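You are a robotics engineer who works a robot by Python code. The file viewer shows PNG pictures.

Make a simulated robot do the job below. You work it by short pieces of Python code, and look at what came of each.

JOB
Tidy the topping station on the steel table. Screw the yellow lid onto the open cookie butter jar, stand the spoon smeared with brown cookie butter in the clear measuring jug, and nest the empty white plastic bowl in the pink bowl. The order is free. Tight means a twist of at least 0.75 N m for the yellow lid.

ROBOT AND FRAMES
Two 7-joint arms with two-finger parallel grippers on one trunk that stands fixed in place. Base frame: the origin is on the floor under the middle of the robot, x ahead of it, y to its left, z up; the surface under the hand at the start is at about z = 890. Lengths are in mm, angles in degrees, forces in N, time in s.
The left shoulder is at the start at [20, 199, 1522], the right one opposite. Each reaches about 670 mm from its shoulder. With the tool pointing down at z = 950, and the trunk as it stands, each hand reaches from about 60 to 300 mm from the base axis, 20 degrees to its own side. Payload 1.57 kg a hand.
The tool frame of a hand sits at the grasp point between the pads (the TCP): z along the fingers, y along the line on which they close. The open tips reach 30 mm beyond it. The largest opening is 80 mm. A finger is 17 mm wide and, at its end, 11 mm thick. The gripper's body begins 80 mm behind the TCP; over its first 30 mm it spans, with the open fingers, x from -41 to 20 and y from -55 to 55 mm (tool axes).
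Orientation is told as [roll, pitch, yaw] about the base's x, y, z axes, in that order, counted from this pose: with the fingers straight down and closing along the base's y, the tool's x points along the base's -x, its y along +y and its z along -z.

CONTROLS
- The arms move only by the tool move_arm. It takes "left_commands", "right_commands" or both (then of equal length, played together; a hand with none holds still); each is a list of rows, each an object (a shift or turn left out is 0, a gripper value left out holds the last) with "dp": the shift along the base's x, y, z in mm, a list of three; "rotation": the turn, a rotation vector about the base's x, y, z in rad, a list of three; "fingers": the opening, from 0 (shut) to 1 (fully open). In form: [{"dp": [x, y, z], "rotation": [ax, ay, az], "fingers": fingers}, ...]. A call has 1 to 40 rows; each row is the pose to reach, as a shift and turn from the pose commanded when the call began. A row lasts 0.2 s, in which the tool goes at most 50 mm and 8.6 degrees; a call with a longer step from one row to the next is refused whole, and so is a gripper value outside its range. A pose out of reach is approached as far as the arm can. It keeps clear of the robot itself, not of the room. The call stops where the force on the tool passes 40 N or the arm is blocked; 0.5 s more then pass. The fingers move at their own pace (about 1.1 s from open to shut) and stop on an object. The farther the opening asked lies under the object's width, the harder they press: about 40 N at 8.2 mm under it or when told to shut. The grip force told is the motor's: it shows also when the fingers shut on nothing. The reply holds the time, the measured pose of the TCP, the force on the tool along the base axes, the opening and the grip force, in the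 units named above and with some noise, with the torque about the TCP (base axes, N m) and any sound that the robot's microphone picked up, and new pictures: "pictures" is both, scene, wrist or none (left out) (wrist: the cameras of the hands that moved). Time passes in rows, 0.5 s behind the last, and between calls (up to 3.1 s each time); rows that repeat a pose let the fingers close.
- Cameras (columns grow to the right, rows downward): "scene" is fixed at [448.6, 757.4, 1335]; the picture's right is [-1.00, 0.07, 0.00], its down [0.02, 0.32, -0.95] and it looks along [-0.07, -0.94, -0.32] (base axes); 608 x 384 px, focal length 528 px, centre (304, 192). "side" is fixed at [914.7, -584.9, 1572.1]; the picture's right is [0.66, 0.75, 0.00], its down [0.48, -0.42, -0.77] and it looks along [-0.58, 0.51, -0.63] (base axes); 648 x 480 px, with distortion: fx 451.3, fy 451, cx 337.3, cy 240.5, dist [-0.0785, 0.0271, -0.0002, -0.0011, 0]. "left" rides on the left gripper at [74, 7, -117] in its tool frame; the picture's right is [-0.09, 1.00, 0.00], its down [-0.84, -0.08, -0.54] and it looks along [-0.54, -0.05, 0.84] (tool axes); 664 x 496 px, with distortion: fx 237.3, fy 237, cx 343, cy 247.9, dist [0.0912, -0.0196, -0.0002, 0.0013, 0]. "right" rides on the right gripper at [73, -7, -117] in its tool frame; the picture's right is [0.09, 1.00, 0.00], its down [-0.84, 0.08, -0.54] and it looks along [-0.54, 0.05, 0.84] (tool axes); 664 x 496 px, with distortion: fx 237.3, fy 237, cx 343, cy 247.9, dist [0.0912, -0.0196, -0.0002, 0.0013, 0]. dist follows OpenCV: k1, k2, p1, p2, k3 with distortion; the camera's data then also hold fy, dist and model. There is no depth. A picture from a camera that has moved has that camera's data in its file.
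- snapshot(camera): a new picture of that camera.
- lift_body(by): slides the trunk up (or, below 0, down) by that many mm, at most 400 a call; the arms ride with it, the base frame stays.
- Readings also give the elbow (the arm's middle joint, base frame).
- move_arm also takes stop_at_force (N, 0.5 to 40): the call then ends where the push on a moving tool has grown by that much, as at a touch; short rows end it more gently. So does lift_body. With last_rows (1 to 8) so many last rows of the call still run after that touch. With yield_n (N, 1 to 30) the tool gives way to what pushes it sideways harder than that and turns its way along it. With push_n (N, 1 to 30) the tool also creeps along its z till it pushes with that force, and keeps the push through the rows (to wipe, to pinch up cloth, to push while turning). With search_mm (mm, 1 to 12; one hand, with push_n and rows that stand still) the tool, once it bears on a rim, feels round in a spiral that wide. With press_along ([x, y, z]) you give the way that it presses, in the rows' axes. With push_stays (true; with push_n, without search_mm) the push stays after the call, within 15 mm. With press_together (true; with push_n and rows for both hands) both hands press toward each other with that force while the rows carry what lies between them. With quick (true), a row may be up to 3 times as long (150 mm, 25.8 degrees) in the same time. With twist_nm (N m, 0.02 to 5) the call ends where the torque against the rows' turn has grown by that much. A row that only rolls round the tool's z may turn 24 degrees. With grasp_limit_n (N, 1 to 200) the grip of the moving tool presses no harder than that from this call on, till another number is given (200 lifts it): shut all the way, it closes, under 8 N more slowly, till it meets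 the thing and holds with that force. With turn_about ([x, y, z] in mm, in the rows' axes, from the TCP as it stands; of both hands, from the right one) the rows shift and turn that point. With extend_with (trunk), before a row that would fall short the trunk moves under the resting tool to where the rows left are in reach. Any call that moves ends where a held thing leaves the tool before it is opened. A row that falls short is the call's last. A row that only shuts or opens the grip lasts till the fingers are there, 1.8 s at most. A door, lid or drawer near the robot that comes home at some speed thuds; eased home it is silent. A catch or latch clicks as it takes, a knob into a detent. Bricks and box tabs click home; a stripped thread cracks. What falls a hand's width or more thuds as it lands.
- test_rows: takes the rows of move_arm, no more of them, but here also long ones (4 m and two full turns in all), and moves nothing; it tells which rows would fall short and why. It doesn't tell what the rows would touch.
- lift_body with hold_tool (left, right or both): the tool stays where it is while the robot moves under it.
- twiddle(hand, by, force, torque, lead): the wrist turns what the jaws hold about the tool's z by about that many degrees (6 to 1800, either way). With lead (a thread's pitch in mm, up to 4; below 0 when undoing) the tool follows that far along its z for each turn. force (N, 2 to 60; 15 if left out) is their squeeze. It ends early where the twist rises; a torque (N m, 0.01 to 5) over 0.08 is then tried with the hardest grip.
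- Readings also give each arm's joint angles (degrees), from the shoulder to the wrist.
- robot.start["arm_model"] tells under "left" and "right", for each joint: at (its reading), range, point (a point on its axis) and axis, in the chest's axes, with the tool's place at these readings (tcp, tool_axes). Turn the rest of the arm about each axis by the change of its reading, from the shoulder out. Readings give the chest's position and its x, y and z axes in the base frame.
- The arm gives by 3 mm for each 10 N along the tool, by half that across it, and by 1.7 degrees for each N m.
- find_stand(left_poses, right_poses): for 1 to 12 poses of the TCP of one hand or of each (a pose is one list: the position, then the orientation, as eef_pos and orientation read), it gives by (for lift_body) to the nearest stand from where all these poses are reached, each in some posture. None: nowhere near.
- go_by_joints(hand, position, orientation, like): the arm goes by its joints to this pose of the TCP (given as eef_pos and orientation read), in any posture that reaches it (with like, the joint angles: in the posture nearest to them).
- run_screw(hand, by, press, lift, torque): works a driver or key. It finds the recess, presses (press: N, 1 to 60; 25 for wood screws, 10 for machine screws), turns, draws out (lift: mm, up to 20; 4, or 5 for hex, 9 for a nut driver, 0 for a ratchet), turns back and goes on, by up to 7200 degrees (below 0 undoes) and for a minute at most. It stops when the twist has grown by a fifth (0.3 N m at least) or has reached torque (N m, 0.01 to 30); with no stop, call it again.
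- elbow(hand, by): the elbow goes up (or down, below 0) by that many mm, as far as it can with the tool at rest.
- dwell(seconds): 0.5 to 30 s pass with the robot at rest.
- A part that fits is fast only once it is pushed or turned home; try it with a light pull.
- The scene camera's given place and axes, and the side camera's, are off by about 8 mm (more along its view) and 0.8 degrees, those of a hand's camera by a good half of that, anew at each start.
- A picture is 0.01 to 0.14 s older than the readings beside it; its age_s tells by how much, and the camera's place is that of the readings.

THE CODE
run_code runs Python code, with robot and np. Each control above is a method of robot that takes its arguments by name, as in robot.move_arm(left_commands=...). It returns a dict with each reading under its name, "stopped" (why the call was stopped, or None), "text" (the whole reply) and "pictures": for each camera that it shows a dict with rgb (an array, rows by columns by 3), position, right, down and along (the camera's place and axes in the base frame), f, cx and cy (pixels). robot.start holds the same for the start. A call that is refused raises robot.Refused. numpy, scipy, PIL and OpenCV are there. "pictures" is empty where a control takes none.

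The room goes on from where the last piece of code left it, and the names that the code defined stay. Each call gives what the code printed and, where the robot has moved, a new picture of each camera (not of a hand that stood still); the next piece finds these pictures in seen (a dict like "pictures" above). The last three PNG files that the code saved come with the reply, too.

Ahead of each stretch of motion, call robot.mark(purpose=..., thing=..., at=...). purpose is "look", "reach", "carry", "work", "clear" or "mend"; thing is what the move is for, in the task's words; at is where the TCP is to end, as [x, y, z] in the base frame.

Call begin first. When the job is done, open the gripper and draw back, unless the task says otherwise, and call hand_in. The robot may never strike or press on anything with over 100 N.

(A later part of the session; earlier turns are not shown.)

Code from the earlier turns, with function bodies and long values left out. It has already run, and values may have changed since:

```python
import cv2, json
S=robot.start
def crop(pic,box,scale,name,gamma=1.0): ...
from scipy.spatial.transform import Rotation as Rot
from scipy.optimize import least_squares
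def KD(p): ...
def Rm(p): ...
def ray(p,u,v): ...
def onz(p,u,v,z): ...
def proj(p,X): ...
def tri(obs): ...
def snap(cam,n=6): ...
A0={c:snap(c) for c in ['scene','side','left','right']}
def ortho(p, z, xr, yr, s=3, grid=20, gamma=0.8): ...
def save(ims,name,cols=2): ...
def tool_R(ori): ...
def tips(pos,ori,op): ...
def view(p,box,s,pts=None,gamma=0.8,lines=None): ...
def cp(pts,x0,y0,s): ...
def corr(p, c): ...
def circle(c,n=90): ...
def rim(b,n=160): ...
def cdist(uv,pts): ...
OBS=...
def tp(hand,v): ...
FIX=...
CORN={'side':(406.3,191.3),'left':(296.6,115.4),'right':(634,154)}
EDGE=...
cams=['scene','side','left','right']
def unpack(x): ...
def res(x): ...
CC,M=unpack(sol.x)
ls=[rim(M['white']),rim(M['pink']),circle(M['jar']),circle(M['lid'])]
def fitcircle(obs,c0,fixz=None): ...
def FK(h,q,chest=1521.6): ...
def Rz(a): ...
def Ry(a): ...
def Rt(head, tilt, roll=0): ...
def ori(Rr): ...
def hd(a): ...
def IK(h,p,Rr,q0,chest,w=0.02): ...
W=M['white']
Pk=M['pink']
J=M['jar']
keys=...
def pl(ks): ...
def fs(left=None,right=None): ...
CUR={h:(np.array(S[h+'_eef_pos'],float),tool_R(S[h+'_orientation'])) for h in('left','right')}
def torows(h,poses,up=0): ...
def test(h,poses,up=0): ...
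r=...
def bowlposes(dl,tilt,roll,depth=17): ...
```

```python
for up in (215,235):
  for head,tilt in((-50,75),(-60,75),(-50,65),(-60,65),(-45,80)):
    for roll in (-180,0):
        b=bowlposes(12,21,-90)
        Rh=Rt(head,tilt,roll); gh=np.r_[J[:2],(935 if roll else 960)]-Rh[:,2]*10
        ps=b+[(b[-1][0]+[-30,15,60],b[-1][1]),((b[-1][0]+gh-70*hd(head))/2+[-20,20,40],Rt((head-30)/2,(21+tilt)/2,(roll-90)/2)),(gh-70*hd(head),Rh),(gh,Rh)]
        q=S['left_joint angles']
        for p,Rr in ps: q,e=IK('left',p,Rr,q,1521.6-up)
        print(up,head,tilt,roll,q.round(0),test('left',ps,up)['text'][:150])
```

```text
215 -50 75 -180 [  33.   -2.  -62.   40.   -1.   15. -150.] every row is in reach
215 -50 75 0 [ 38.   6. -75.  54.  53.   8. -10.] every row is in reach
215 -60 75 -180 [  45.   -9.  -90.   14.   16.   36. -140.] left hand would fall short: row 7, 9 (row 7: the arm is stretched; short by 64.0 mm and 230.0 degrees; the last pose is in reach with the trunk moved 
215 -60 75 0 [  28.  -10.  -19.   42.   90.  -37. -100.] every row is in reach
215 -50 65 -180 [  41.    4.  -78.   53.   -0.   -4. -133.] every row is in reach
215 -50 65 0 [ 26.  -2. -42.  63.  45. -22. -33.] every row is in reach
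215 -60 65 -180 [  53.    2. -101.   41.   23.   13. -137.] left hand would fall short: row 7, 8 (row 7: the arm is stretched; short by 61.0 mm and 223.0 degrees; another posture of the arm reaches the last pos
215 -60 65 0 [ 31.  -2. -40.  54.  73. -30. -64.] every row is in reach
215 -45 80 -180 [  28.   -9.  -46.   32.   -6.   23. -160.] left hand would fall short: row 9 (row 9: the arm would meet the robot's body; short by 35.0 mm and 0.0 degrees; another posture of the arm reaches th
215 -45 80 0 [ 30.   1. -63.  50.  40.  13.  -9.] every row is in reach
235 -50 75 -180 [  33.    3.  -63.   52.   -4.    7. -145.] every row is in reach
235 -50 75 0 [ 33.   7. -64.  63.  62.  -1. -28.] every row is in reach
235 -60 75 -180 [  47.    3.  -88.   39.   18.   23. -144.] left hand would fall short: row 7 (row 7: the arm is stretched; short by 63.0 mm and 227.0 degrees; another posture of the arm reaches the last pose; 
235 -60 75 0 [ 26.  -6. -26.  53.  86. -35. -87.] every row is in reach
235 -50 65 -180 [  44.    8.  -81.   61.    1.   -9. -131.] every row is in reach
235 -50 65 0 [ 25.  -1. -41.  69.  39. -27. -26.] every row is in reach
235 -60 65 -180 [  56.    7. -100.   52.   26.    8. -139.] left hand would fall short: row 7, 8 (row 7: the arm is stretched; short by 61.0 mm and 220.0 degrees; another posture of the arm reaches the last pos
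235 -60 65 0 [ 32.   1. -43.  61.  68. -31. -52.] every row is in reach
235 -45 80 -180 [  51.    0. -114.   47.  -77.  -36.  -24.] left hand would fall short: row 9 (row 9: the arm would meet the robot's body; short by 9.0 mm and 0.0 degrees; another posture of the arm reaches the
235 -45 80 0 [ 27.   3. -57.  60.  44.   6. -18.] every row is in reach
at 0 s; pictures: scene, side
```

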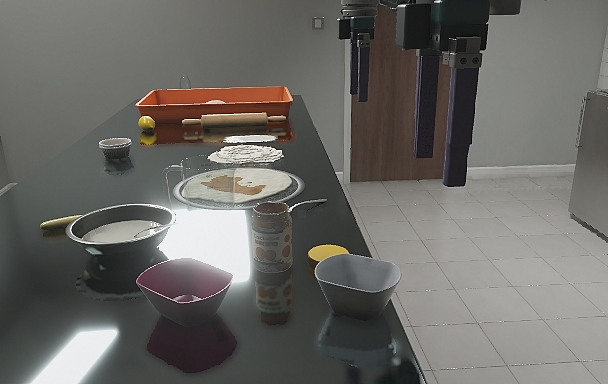

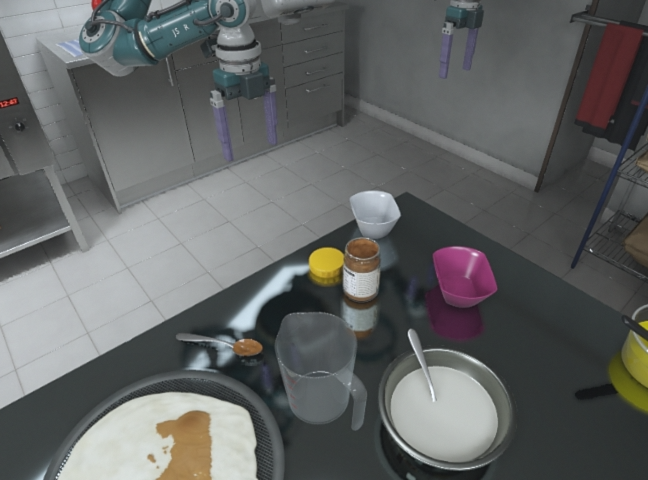

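```python
from scipy.interpolate import CubicSpline, PchipInterpolator
from scipy.spatial.transform import RotationSpline, Slerp
LAST=S; FING={'left':1.0,'right':1.0}
def upd(r,hands=('left','right')):
    global LAST; LAST=r
    for h in hands: CUR[h]=(np.array(r[h+'_eef_pos'],float),tool_R(r[h+'_orientation']))
def show(r,hs=('left','right')):
    print('t',r['time_s'],'stopped',r['stopped'],'chest',r.get('chest position'))
    for h in hs: print(h,r[h+'_eef_pos'],r[h+'_orientation'],'F',r[h+'_wrist_force'],'T',r[h+'_wrist_torque'],'op',r[h+'_opening'],r[h+'_finger_force'],'q',r[h+'_joint angles'],'el',r[h+'_elbow'])
    for k in r:
        if k not in S: print(k,r[k])
def ang(A,B): return np.degrees(Rot.from_matrix(A@B.T).magnitude())
def path(h,wps,v=40,w=7.5,n=None,start=None,ramp=2.5):
    st=start or (CUR[h][0],CUR[h][1],FING[h]); ks=[st]
    for k in wps: ks.append((np.array(k[0],float),k[1],k[2] if len(k)>2 else ks[-1][2]))
    d=[max(np.linalg.norm(b[0]-a[0])/v,ang(a[1],b[1])/w,0.3) for a,b in zip(ks[:-1],ks[1:])]
    t=np.r_[0,np.cumsum(d)]
    fp=PchipInterpolator(t,np.array([k[0] for k in ks])); fr=Slerp(t,Rot.from_matrix([k[1] for k in ks]))
    tt=np.linspace(0,t[-1],600); pp=fp(tt); rr=fr(tt)
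    c=np.maximum(np.maximum(np.linalg.norm(np.diff(pp,axis=0),axis=1)/v,np.degrees((rr[1:]*rr[:-1].inv()).magnitude())/w),1e-7); c=np.r_[0,np.cumsum(c)]
    prof=lambda n: np.minimum(1,np.minimum(np.arange(n)+.7,n-.3-np.arange(n))/ramp)
    if n is None:
        n=1
        while prof(n).sum()<c[-1]: n+=1
    s=np.cumsum(prof(n)); ts=np.clip(np.interp(s/s[-1]*c[-1],c,tt),0,t[-1])
    # the fingers take the value of the waypoint that is being approached
    return [(fp(x),fr(x).as_matrix(),ks[min(max(np.searchsorted(t,x-1e-9),1),len(ks)-1)][2]) for x in ts]
def go(left=None,right=None,**kw):
    a={};hs=[]
    for h,ps in(('left',left),('right',right)):
        if ps: a[h+'_commands']=torows(h,ps); hs.append(h)
    r=robot.move_arm(**a,**kw)
    global LAST; LAST=r
    for h,ps in(('left',left),('right',right)):
        if ps:
            err=np.array(r[h+'_eef_pos'])-ps[-1][0]; ea=ang(tool_R(r[h+'_orientation']),ps[-1][1]); print(h,'err',err,round(ea,2))
            if r['stopped'] or np.linalg.norm(err)>4 or ea>2 or 'push_n' in kw or 'yield_n' in kw: upd(r,[h])
            else: CUR[h]=(np.array(ps[-1][0]),ps[-1][1])
            if len(ps[-1])>2 and ps[-1][2] is not None: FING[h]=ps[-1][2]
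    show(r,hs); return r
def look(c,n=4): return corr(snap(c,n),CC[c])
b=bowlposes(12,21,-90)
robot.mark(purpose='reach',thing='empty white plastic bowl',at=[float(v) for v in b[1][0]])
r=robot.lift_body(by=-225); upd(r); show(r)
pre=b[1][0]-b[1][1][:,2]*28+[0,0,8]
ps=path('left',[(pre,b[1][1],0.4)])
print(len(ps),test('left',ps+b[1:])['text'])
```

```text
t 3.4 stopped None chest [-0.6, 0.0, 1297.3]
left [291.6, 331.7, 1011.2] [-0.1, 0.1, 0.0] F [0.3, -0.2, -0.3] T [0.0, -0.01, 0.03] op 80.3 0.0 q [32.7, 70.9, -39.8, 108.5, 73.1, -89.9, 29.9] el [87.1, 420.3, 1230.0]
right [269.8, -221.1, 990.8] [0.0, 0.0, -0.1] F [-0.4, 0.1, -1.1] T [-0.03, -0.04, 0.01] op 80.1 0.0 q [20.8, 44.4, -28.9, 122.1, 52.5, -110.5, 45.2] el [104.8, -357.3, 1135.7]
17 every row is in reach
at 3 s; pictures: scene, right, left, side
```

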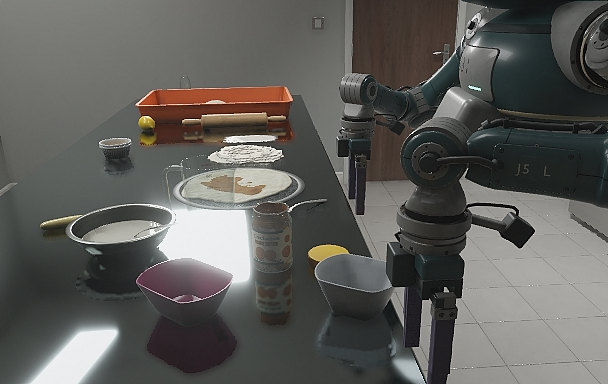

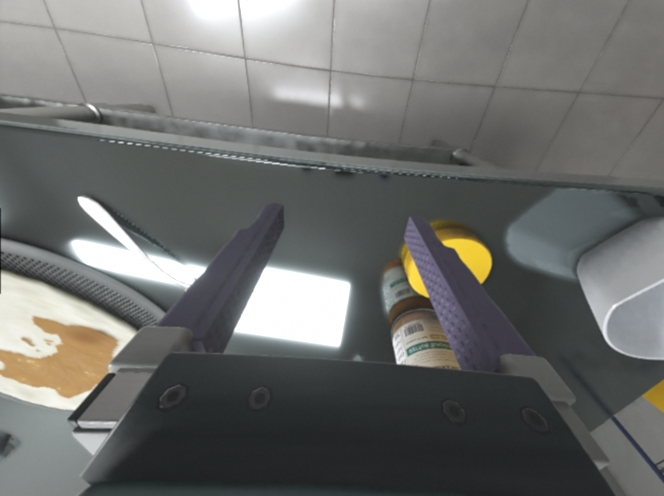

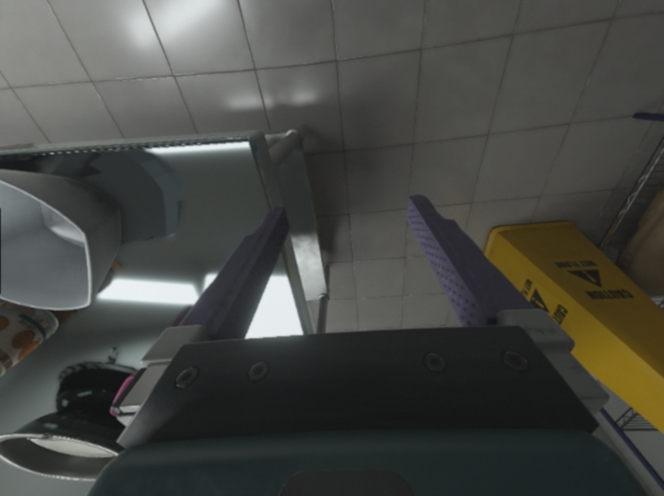

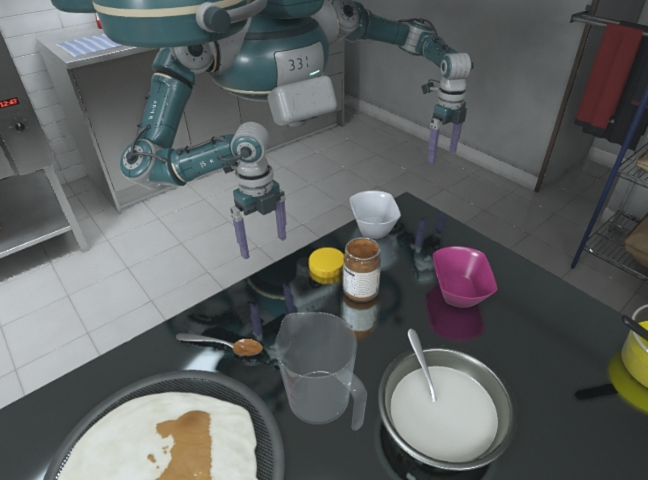

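```python
A1={c:snap(c) for c in cams}; S1=LAST
pre=b[1][0]-b[1][1][:,2]*36
ps=path('left',[(pre,b[1][1],0.4)])
t=test('left',ps+b[1:])['text'];print(t)
if t.startswith('every'):
    r=go(left=ps)
    A2={c:snap(c) for c in cams}; S2=LAST
    Q={c:corr(A2[c],CC[c]) for c in cams}
    T=tips(r['left_eef_pos'],r['left_orientation'],r['left_opening'])
    save([view(Q['left'],(100,80,600,400),3,T,lines=ls)],'a.png',1)
    save([view(Q['side'],(320,150,420,250),7,T,lines=ls),view(Q['scene'],(300,210,440,330),6,T,lines=ls)],'b.png')
```

```text
every row is in reach
left err [-0.91 -0.78  0.86] 0.18
t 7.1 stopped None chest [-0.6, 0.0, 1297.3]
left [234.2, 85.5, 1005.9] [21.1, 0.1, -109.0] F [2.0, 0.6, 0.3] T [0.03, -0.01, -0.01] op 32.3 0.1 q [41.6, 38.1, -75.9, 143.5, 31.9, -101.5, -19.8] el [160.1, 326.4, 1149.8]
left joints allow a turn about the tool's z of [140.0, -140.0]
at 7 s; pictures: scene, left, side, a.png, b.png
```

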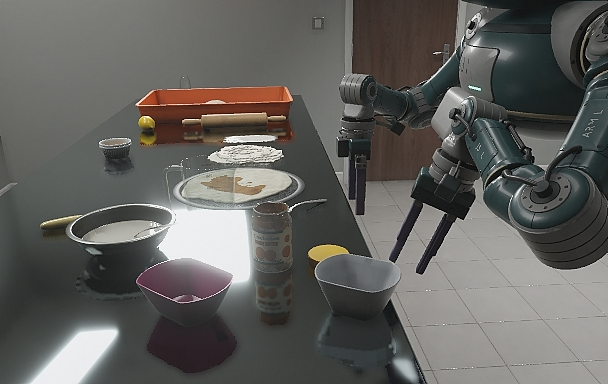

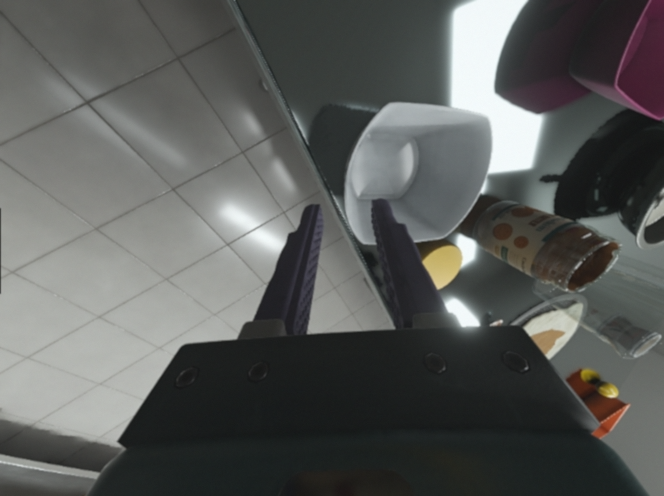

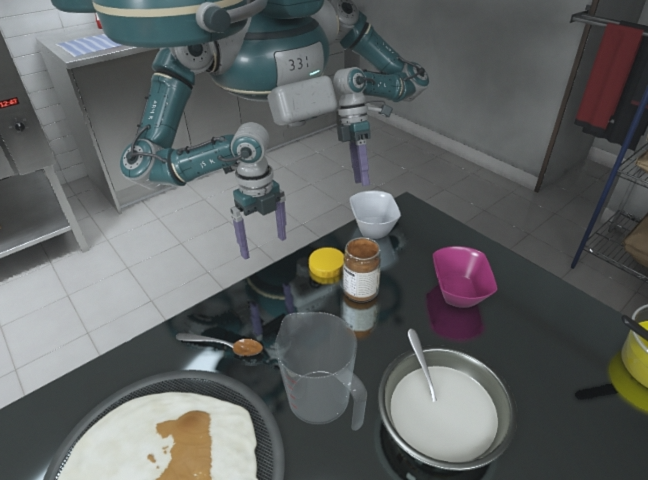

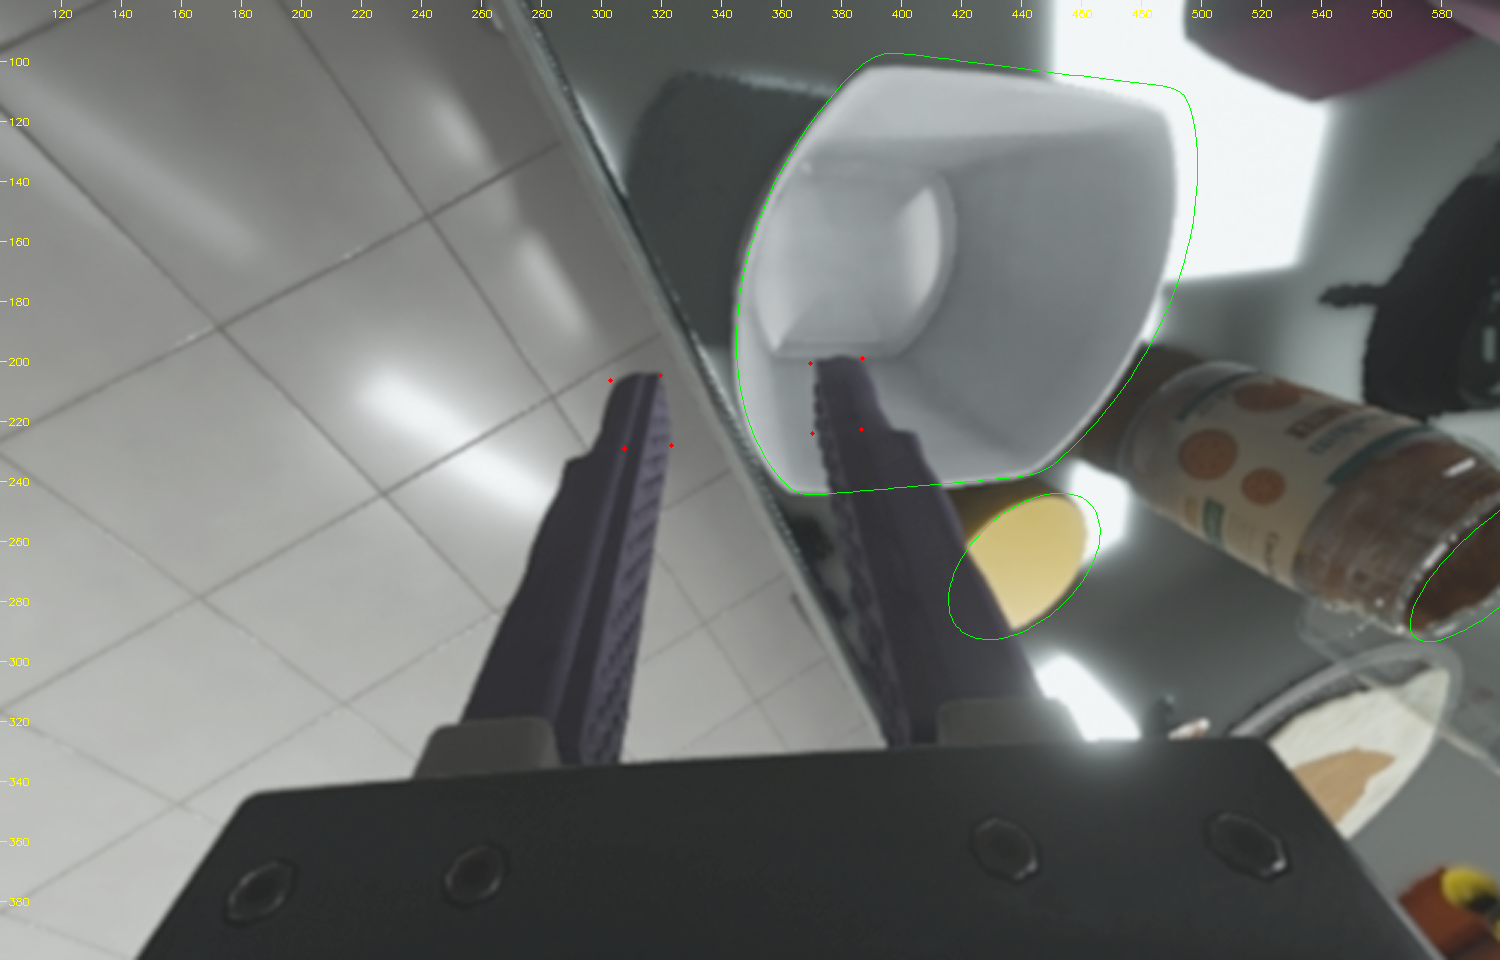

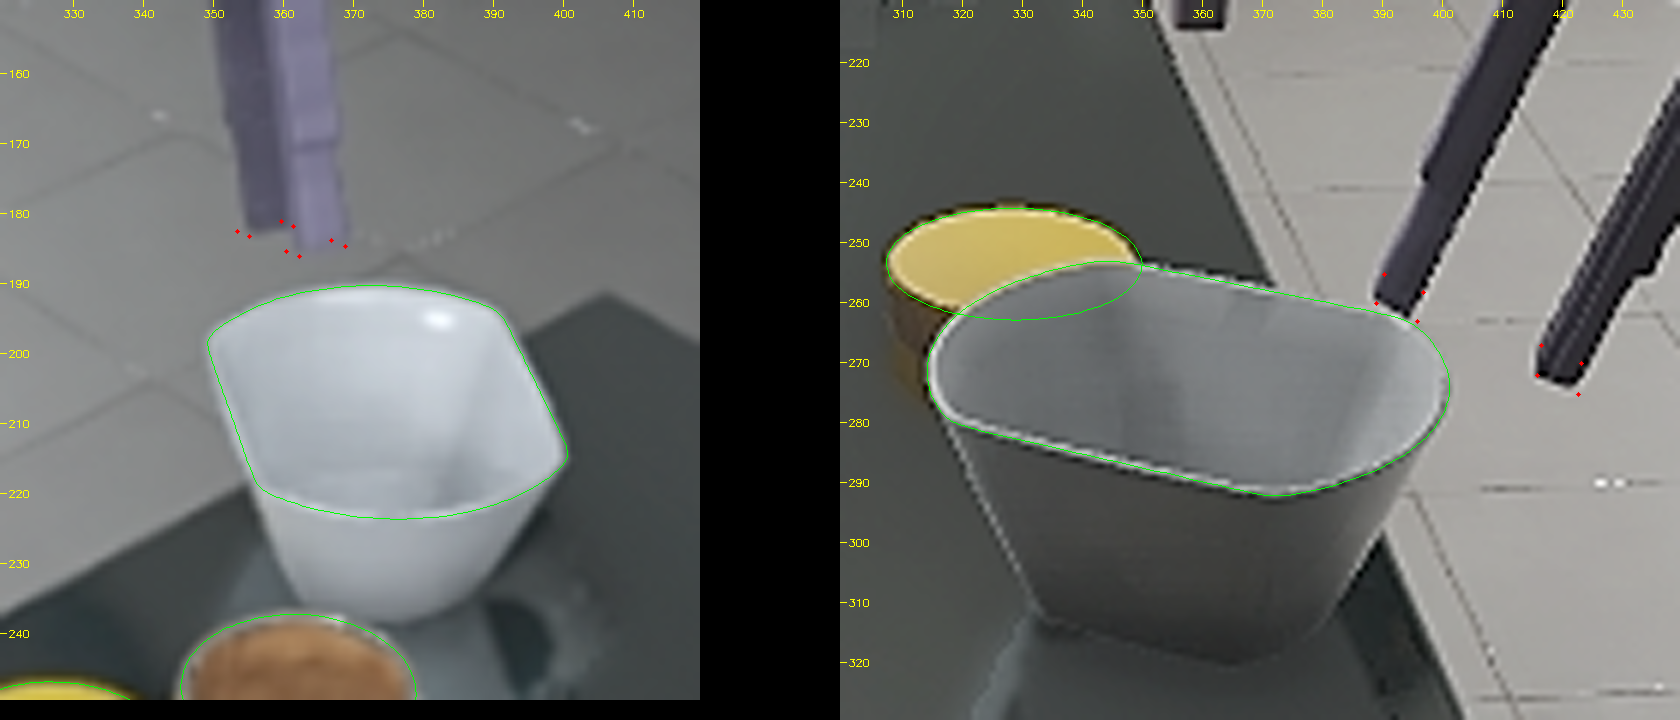

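```python
FR={}
for i,A in enumerate((A0,A1,A2)):
    for c in cams: FR[c+str(i)]=A[c]
def cq(n): return corr(FR[n],CC[n.rstrip('0123456789')])
def enh(im):
    g=cv2.cvtColor(im,cv2.COLOR_RGB2GRAY).astype(np.float32); g=g-cv2.GaussianBlur(g,(0,0),6); g=np.clip(128+g*8,0,255).astype(np.uint8); return np.dstack([g]*3)
save([enh(ortho(cq(n),0,(-2000,500),(-1500,1500),s=0.2,grid=0)) for n in('left0','left1','left2','right0','right1','side0','scene0')],'a.png',3)
save([view(cq('left2'),(500,0,664,130),4,lines=ls),view(cq('left2'),(540,210,640,310),6,lines=ls),view(cq('right1'),(390,200,510,310),5,lines=ls),view(cq('left1'),(0,160,130,320),4,lines=ls[:1]),view(cq('right1'),(560,230,664,370),4,lines=ls[:1])],'b.png',3)
```

```text
at 7 s; pictures: a.png, b.png
```

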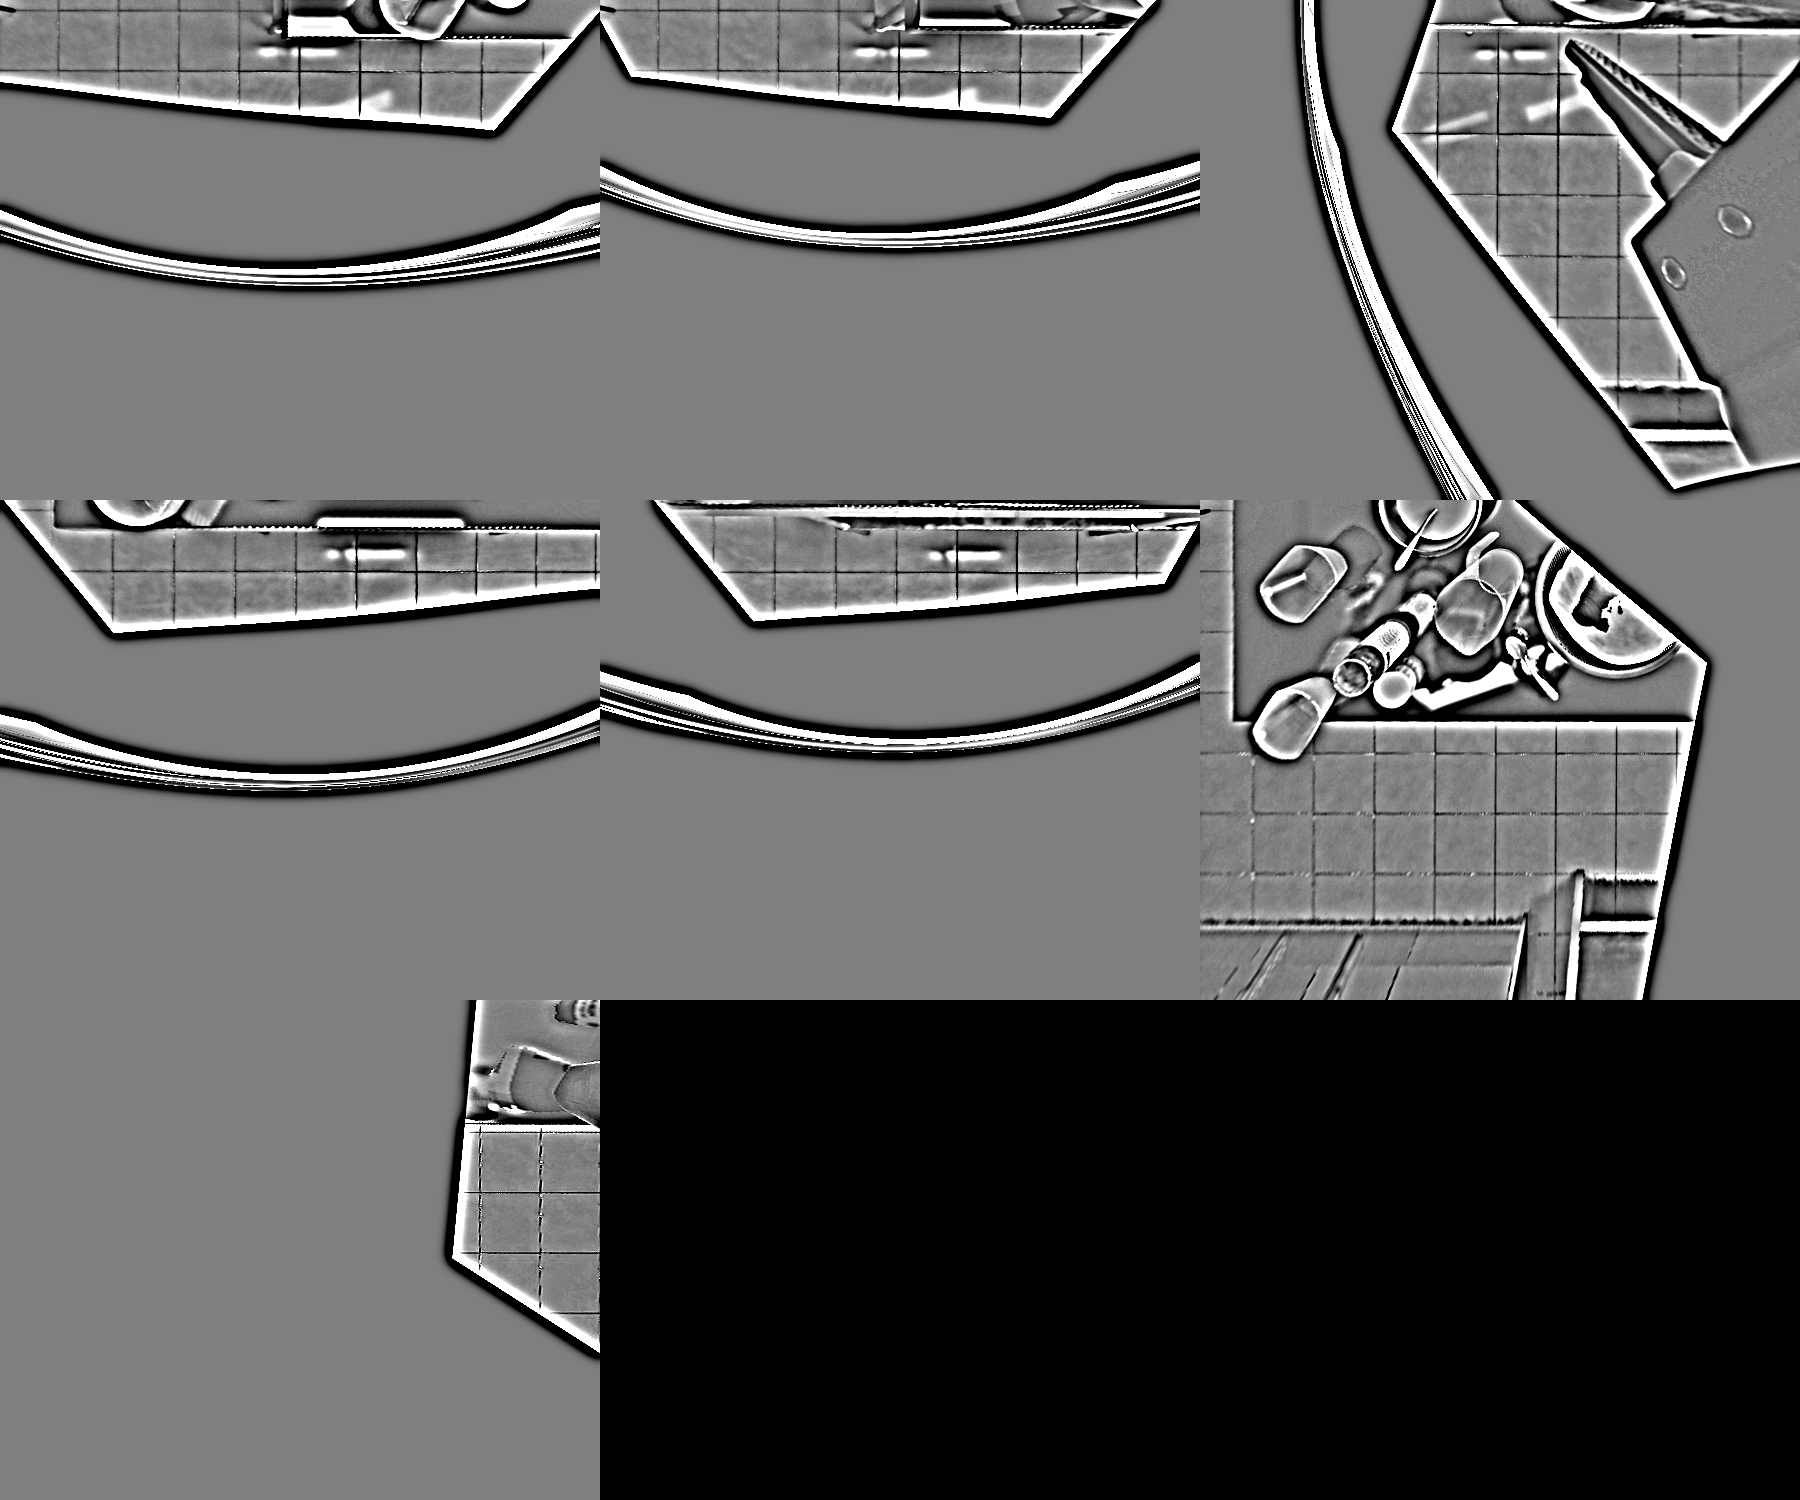

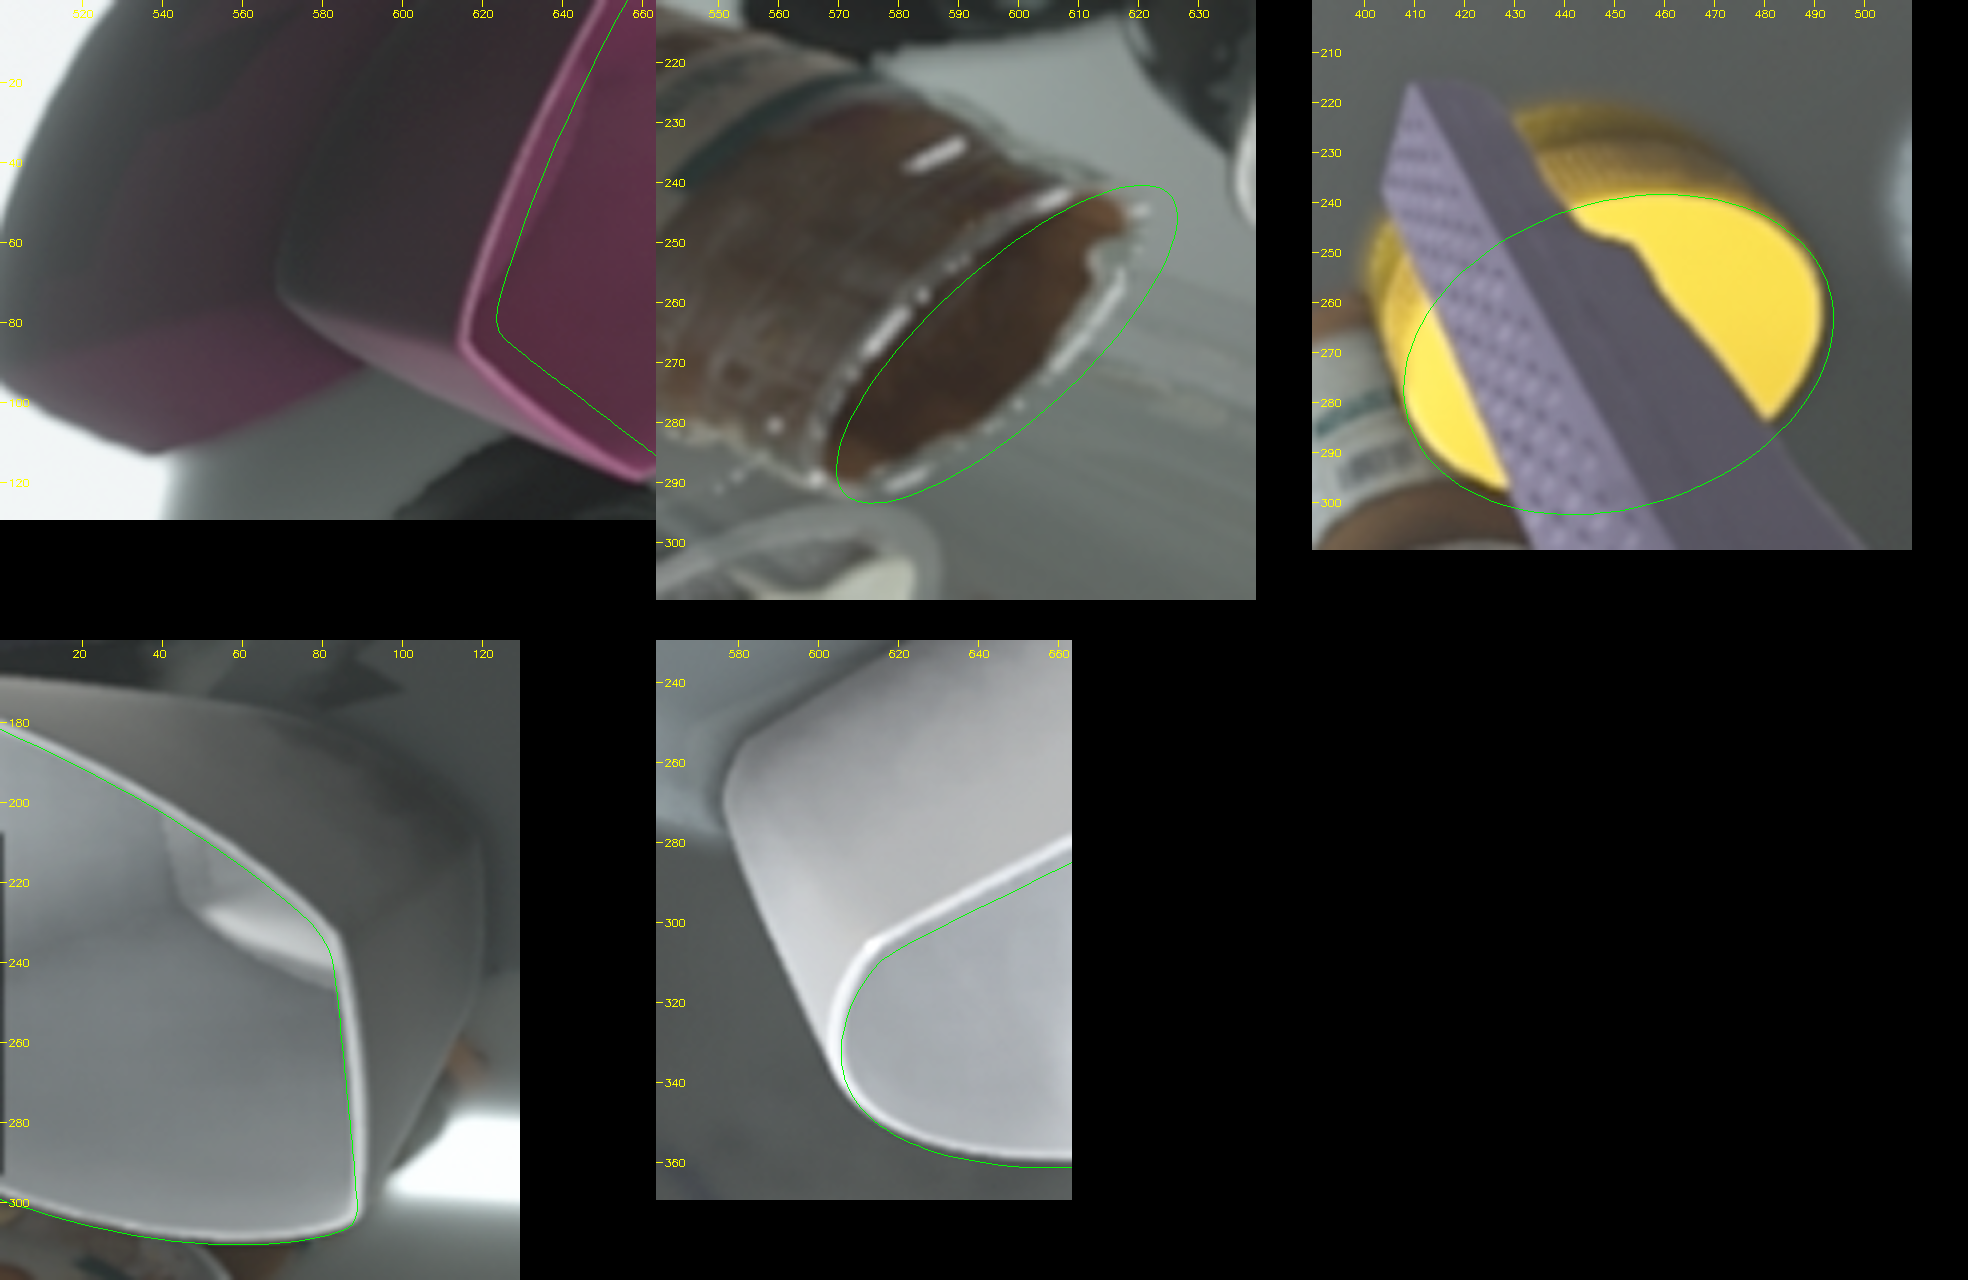

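```python
from scipy.ndimage import map_coordinates, gaussian_filter1d
def camof(n): return n.rstrip('0123456789')
def corr(p,c):
    q=dict(p); Mx=Rm(p); U,_,Vt=np.linalg.svd(Mx); Mx=U@Vt
    q['position']=np.array(p['position'])+Mx.T@c[:3]
    q['right'],q['down'],q['along']=Rot.from_rotvec(np.radians(c[3:6])).as_matrix().T@Mx
    if len(c)>6: q['fy']=p.get('fy',p['f'])*(1+c[6]/100); q['f']=p['f']*(1+c[6]/100)
    return q
def tileX(g,ax,k,s):
    a=np.where(ax==0,g[0]+g[2]*k,s); b_=np.where(ax==0,s,g[1]+g[2]*k)
    return np.c_[a,b_,0*a]@Rz(g[3]).T
def findtiles(n,g,rad=4):
    p=cq(n); G=cv2.cvtColor(p['rgb'],cv2.COLOR_RGB2GRAY).astype(float); H,Wd=G.shape; out=[]
    hsv=cv2.cvtColor(p['rgb'],cv2.COLOR_RGB2HSV)
    for ax in(0,1):
        for k in range(-9,6):
            for j in range(-9,6):
              for fr in(.3,.7):
                s=g[1-ax]+g[2]*(j+fr); X=tileX(g,np.array([ax]*2),np.array([k]*2),np.array([s,s+10.]))
                if X[0,0]<-1350 or X[0,0]>400 or X[0,1]>1300 or X[0,1]<-2900: continue
                o=p['position']; t=o+(X[0]-o)*(o[2]-890)/o[2]
                if t[0]>235 and t[1]<270: continue
                c=Rm(p)@(X[0]-o)
                if c[2]<=0 or np.hypot(c[0],c[1])/c[2]>1.5: continue
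                uv=proj(p,X)
                if not(10<uv[0,0]<Wd-10 and 10<uv[0,1]<H-10): continue
                tg=uv[1]-uv[0]; Ln=min(np.linalg.norm(tg)*4,7); tg/=np.linalg.norm(tg); nr=np.array([-tg[1],tg[0]])
                ss=np.arange(-rad-4,rad+4.01,.1); P=uv[0]+ss[:,None,None]*nr+np.linspace(-Ln,Ln,11)[None,:,None]*tg
                pr=map_coordinates(G,[P[...,1],P[...,0]],order=1,mode='nearest').mean(1)
                d2=gaussian_filter1d(pr,8,order=2)*100; i=40+d2[40:-40].argmax()
                if i in(40,len(ss)-41) or pr.mean()<55 or hsv[int(uv[0,1]),int(uv[0,0]),1]>30: continue
                dep=min(pr[i-25],pr[i+25])-pr[i]
                if dep<2.5 or abs(pr[i-30]-pr[i+30])>max(4,dep*.8): continue
                out.append([ax,k,s,*(uv[0]+ss[i]*nr),*nr])
    return np.array(out)
G0=np.array([140,15,302.,0])
TIL={n:findtiles(n,G0) for n in('left0','left1','left2','right0','right1','side0','scene0')}
print({n:len(v) for n,v in TIL.items()})
OB=[(c+'0',k,pts) for c,k,pts in OBS]
OB+=[('left2','white',cp([(868,70),(950,72),(1050,82),(1130,100),(1163,117),(1174,180),(1166,270),(1138,340),(1088,419),(1039,468),(960,482),(830,491),(791,490),(757,440),(737,360),(740,280),(767,200),(817,121)],100,80,3)),
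('left2','lid',cp([(966,545),(1000,512),(1050,495),(1078,508),(1087,540),(1075,580),(1045,612),(1015,628)],100,80,3)),
('left2','pink',cp([(598,5),(545,100),(500,200),(472,290),(466,340),(520,393),(580,437),(638,473)],500,0,4)),
('left2','jar',cp(np.array([(816,478),(818,433),(852,374),(890,328),(950,266),(1052,198),(1140,210),(1120,280),(1085,330),(1018,405),(905,480)])-[656,0],540,210,6)),
('right1','lid',cp(np.array([(1575,206),(1650,196),(1720,202),(1780,229),(1813,275),(1821,320),(1803,375),(1770,418),(1505,487),(1450,465),(1415,425),(1404,375),(1415,325)])-[1312,0],390,200,5)),
('left1','white',cp(np.array([(10,725),(100,768),(200,827),(290,893),(338,940),(355,1050),(363,1150),(358,1215),(300,1235),(200,1238),(100,1222),(15,1193)])-[0,640],0,160,4)),
('right1','white',cp(np.array([(1065,843),(970,892),(873,943),(842,990),(833,1045),(860,1105),(930,1140),(1000,1153),(1065,1155)])-[656,640],560,230,4))]
def tq(r,hand,v): return np.array(r[hand+'_eef_pos'])+tool_R(r[hand+'_orientation'])@np.array(v,float)
FX=[(c+'0',X,uv) for c,X,uv in FIX]
FX+=[('left2',tq(S2,'left',[8,-16,30]),(319,204)),('left2',tq(S2,'left',[8,16,30]),(371.5,199.5)),('side2',tq(S2,'left',[0,24,30]),(365.3,184.6)),('scene2',tq(S2,'left',[8,-16,30]),(415.7,271.7))]
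PRI={'scene':[6,6,12,.6,.6,.6,1.0],'side':[6,6,12,.6,.6,.6,1.0],'left':[3.5,3.5,5,.4,.4,.4,1.0],'right':[3.5,3.5,5,.4,.4,.4,1.0]}
M['tile']=G0; M['eh']=np.atleast_1d(M['eh'])
for c in cams: CC[c]=np.r_[CC[c][:6],0]
def BA(verbose=True):
    global CC,M
    ks=list(M); sz=np.cumsum([0]+[len(M[k]) for k in ks])
    def un(x): return {c:x[7*i:7*i+7] for i,c in enumerate(cams)},{k:x[28+sz[i]:28+sz[i+1]] for i,k in enumerate(ks)}
    used=set([o[0] for o in OB]+[o[0] for o in FX]+list(TIL))
    def f(x,lab=False):
        C,m=un(x); Q={n:corr(FR[n],C[camof(n)]) for n in used}; r=[]
        for c in cams: r.append(('pri'+c,C[c]/PRI[c]))
        cv={k:(rim(m[k]) if len(m[k])==7 else circle(m[k])) for k in set(o[1] for o in OB)}
        for n,k,pts in OB: r.append((n+k,cdist(proj(Q[n],cv[k]),pts)/0.8))
        for n,X,uv in FX: r.append((n+'fix',(proj(Q[n],X)[0]-uv)/0.8))
        for c,uv in CORN.items(): r.append((c+'corner',(proj(Q[c+'0'],m['corner'])[0]-uv)/1.5))
        ln=m['corner']+np.outer(np.linspace(0,2200,60),[np.sin(np.radians(m['eh'][0])),-1,0])
        for c,uv in EDGE.items(): r.append((c+'edge',cdist(proj(Q[c+'0'],ln if c=='scene' else ln[:(22 if c=='left' else 32)]),np.array(uv,float)[(1 if c=='scene' else 0):])/1.2))
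        for n,t in TIL.items():
            if len(t): r.append((n+'tile',((proj(Q[n],tileX(m['tile'],t[:,0],t[:,1],t[:,2]))-t[:,3:5])*t[:,5:7]).sum(1)/0.6))
        r.append(('z',np.array([(m['corner'][2]-890)/4])))
        return r if lab else np.concatenate([a[1] for a in r])
    s=least_squares(f,np.concatenate([CC[c] for c in cams]+[M[k] for k in ks]),loss='soft_l1',x_scale='jac',max_nfev=60)
    CC,M=un(s.x)
    if verbose:
        for c in cams: print(c,CC[c])
        sg=un(np.sqrt(np.diag(np.linalg.pinv(s.jac.T@s.jac))))[1]
        for k in M: print(k,M[k],'+-',sg[k])
        print([(a,round(float(np.sqrt(np.mean(np.square(b_)))),1)) for a,b_ in f(s.x,True)])
# keep far-off-axis points from folding back into the picture
def proj(p,X):
    X=np.atleast_2d(np.array(X,float)); c=(X-p['position'])@Rm(p).T
    K,D=KD(p); z=np.maximum(c[:,2],1); x=c[:,0]/z; y=c[:,1]/z; r2=x*x+y*y; q=np.minimum(r2,2.8)
    k=1+D[0]*q+D[1]*q**2+D[4]*q**3; tt=q/np.maximum(r2,1e-9)
    xd=x*k+tt*(2*D[2]*x*y+D[3]*(r2+2*x*x)); yd=y*k+tt*(D[2]*(r2+2*y*y)+2*D[3]*x*y)
    return np.c_[K[0,0]*xd+K[0,2],K[1,1]*yd+K[1,2]]
BA(False)
TIL={n:findtiles(n,M['tile'],2.5) for n in TIL}; print({n:len(v) for n,v in TIL.items()})
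BA()
```

```text
{'left0': 38, 'left1': 30, 'left2': 59, 'right0': 34, 'right1': 30, 'side0': 55, 'scene0': 72}
{'left0': 37, 'left1': 31, 'left2': 60, 'right0': 35, 'right1': 32, 'side0': 57, 'scene0': 72}
scene [  1.83  -2.29 -35.82  -0.33  -0.07   0.78   0.01]
side [ 1.03 -2.74 12.68 -0.13 -0.02 -0.   -0.08]
left [-1.7   7.34  2.88 -0.12 -0.14 -0.02 -0.03]
right [ 0.53  1.2   5.11  0.55 -0.34 -0.26 -0.01]
white [314.02  57.67 957.31 -31.67  67.06  52.59  66.79] +- [0.32 0.39 0.57 0.65 0.25 0.28 1.11]
pink [583.47  41.95 951.72 -41.45  75.53  54.53  74.09] +- [0.8  0.74 0.67 0.66 0.68 0.56 3.2 ]
jar [ 444.95 -108.5  1007.23   31.99] +- [0.66 0.73 0.59 0.29]
lid [ 339.42 -110.5   908.89   39.29] +- [0.48 0.48 0.62 0.22]
corner [253.61 248.71 887.54] +- [1.2  3.2  2.06]
eh [-0.12] +- [0.14]
tile [140.3   12.89 302.18  -0.23] +- [0.52 0.55 0.33 0.07]
[('priscene', 1.3), ('priside', 0.4), ('prileft', 0.9), ('priright', 0.8), ('left0white', 0.8), ('left0jar', 1.5), ('left0lid', 0.8), ('side0white', 0.5), ('side0pink', 0.5), ('side0jar', 0.4), ('side0lid', 0.6), ('scene0white', 0.5), ('scene0pink', 0.6), ('scene0jar', 0.6), ('scene0lid', 0.5), ('right0white', 1.5), ('right0jar', 1.5), ('right0pink', 1.6), ('right0lid', 1.8), ('left2white', 1.0), ('left2lid', 0.7), ('left2pink', 0.5), ('left2jar', 0.4), ('right1lid', 0.8), ('left1white', 0.7), ('right1white', 0.5), ('left0fix', 1.6), ('left0fix', 1.8), ('left0fix', 0.6), ('left0fix', 1.9), ('right0fix', 0.9), ('right0fix', 1.0), ('right0fix', 1.4), ('right0fix', 1.3), ('scene0fix', 0.7), ('scene0fix', 0.4), ('scene0fix', 0.5), ('scene0fix', 0.5), ('side0fix', 0.4), ('side0fix', 0.5), ('side0fix', 1.1), ('side0fix', 0.7), ('left2fix', 2.5), ('left2fix', 2.3), ('side2fix', 0.1), ('scene2fix', 0.7), ('sidecorner', 0.2), ('leftcorner',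 1.2), ('rightcorner', 0.7), ('sceneedge', 0.5), ('sideedge', 0.5), ('leftedge', 0.2), ('rightedge', 0.5), ('left0tile', 0.5), ('left1tile', 0.3), ('left2tile', 0.4), ('right0tile', 0.9), ('right1tile', 1.0), ('side0tile', 0.1), ('scene0tile', 0.3), ('z', 0.6)]
at 7 s; pictures: none, as the robot has not moved
```

```python
W=M['white'];Pk=M['pink'];J=M['jar']
def cone(B,sl,sw,ds):
    return [rim([B[0],B[1],B[2]-d,B[3],B[4]+.7-d*np.tan(np.radians(sl)),B[5]+.7-d*np.tan(np.radians(sw)),B[6]+.7-d*np.tan(np.radians(sl))]) for d in ds]
l2=cone(W,21,18,[0,17,35,52,68]); l3=cone(Pk,25,20,[0,16,32,48,63])
save([view(cq('scene0'),(305,245,415,330),8,lines=l2),view(cq('side0'),(340,180,410,250),9,lines=l2),view(cq('scene0'),(130,250,240,335),8,lines=l3),view(cq('left1'),(0,160,140,320),4,lines=l2)],'a.png')
```

```text
at 7 s; pictures: a.png
```

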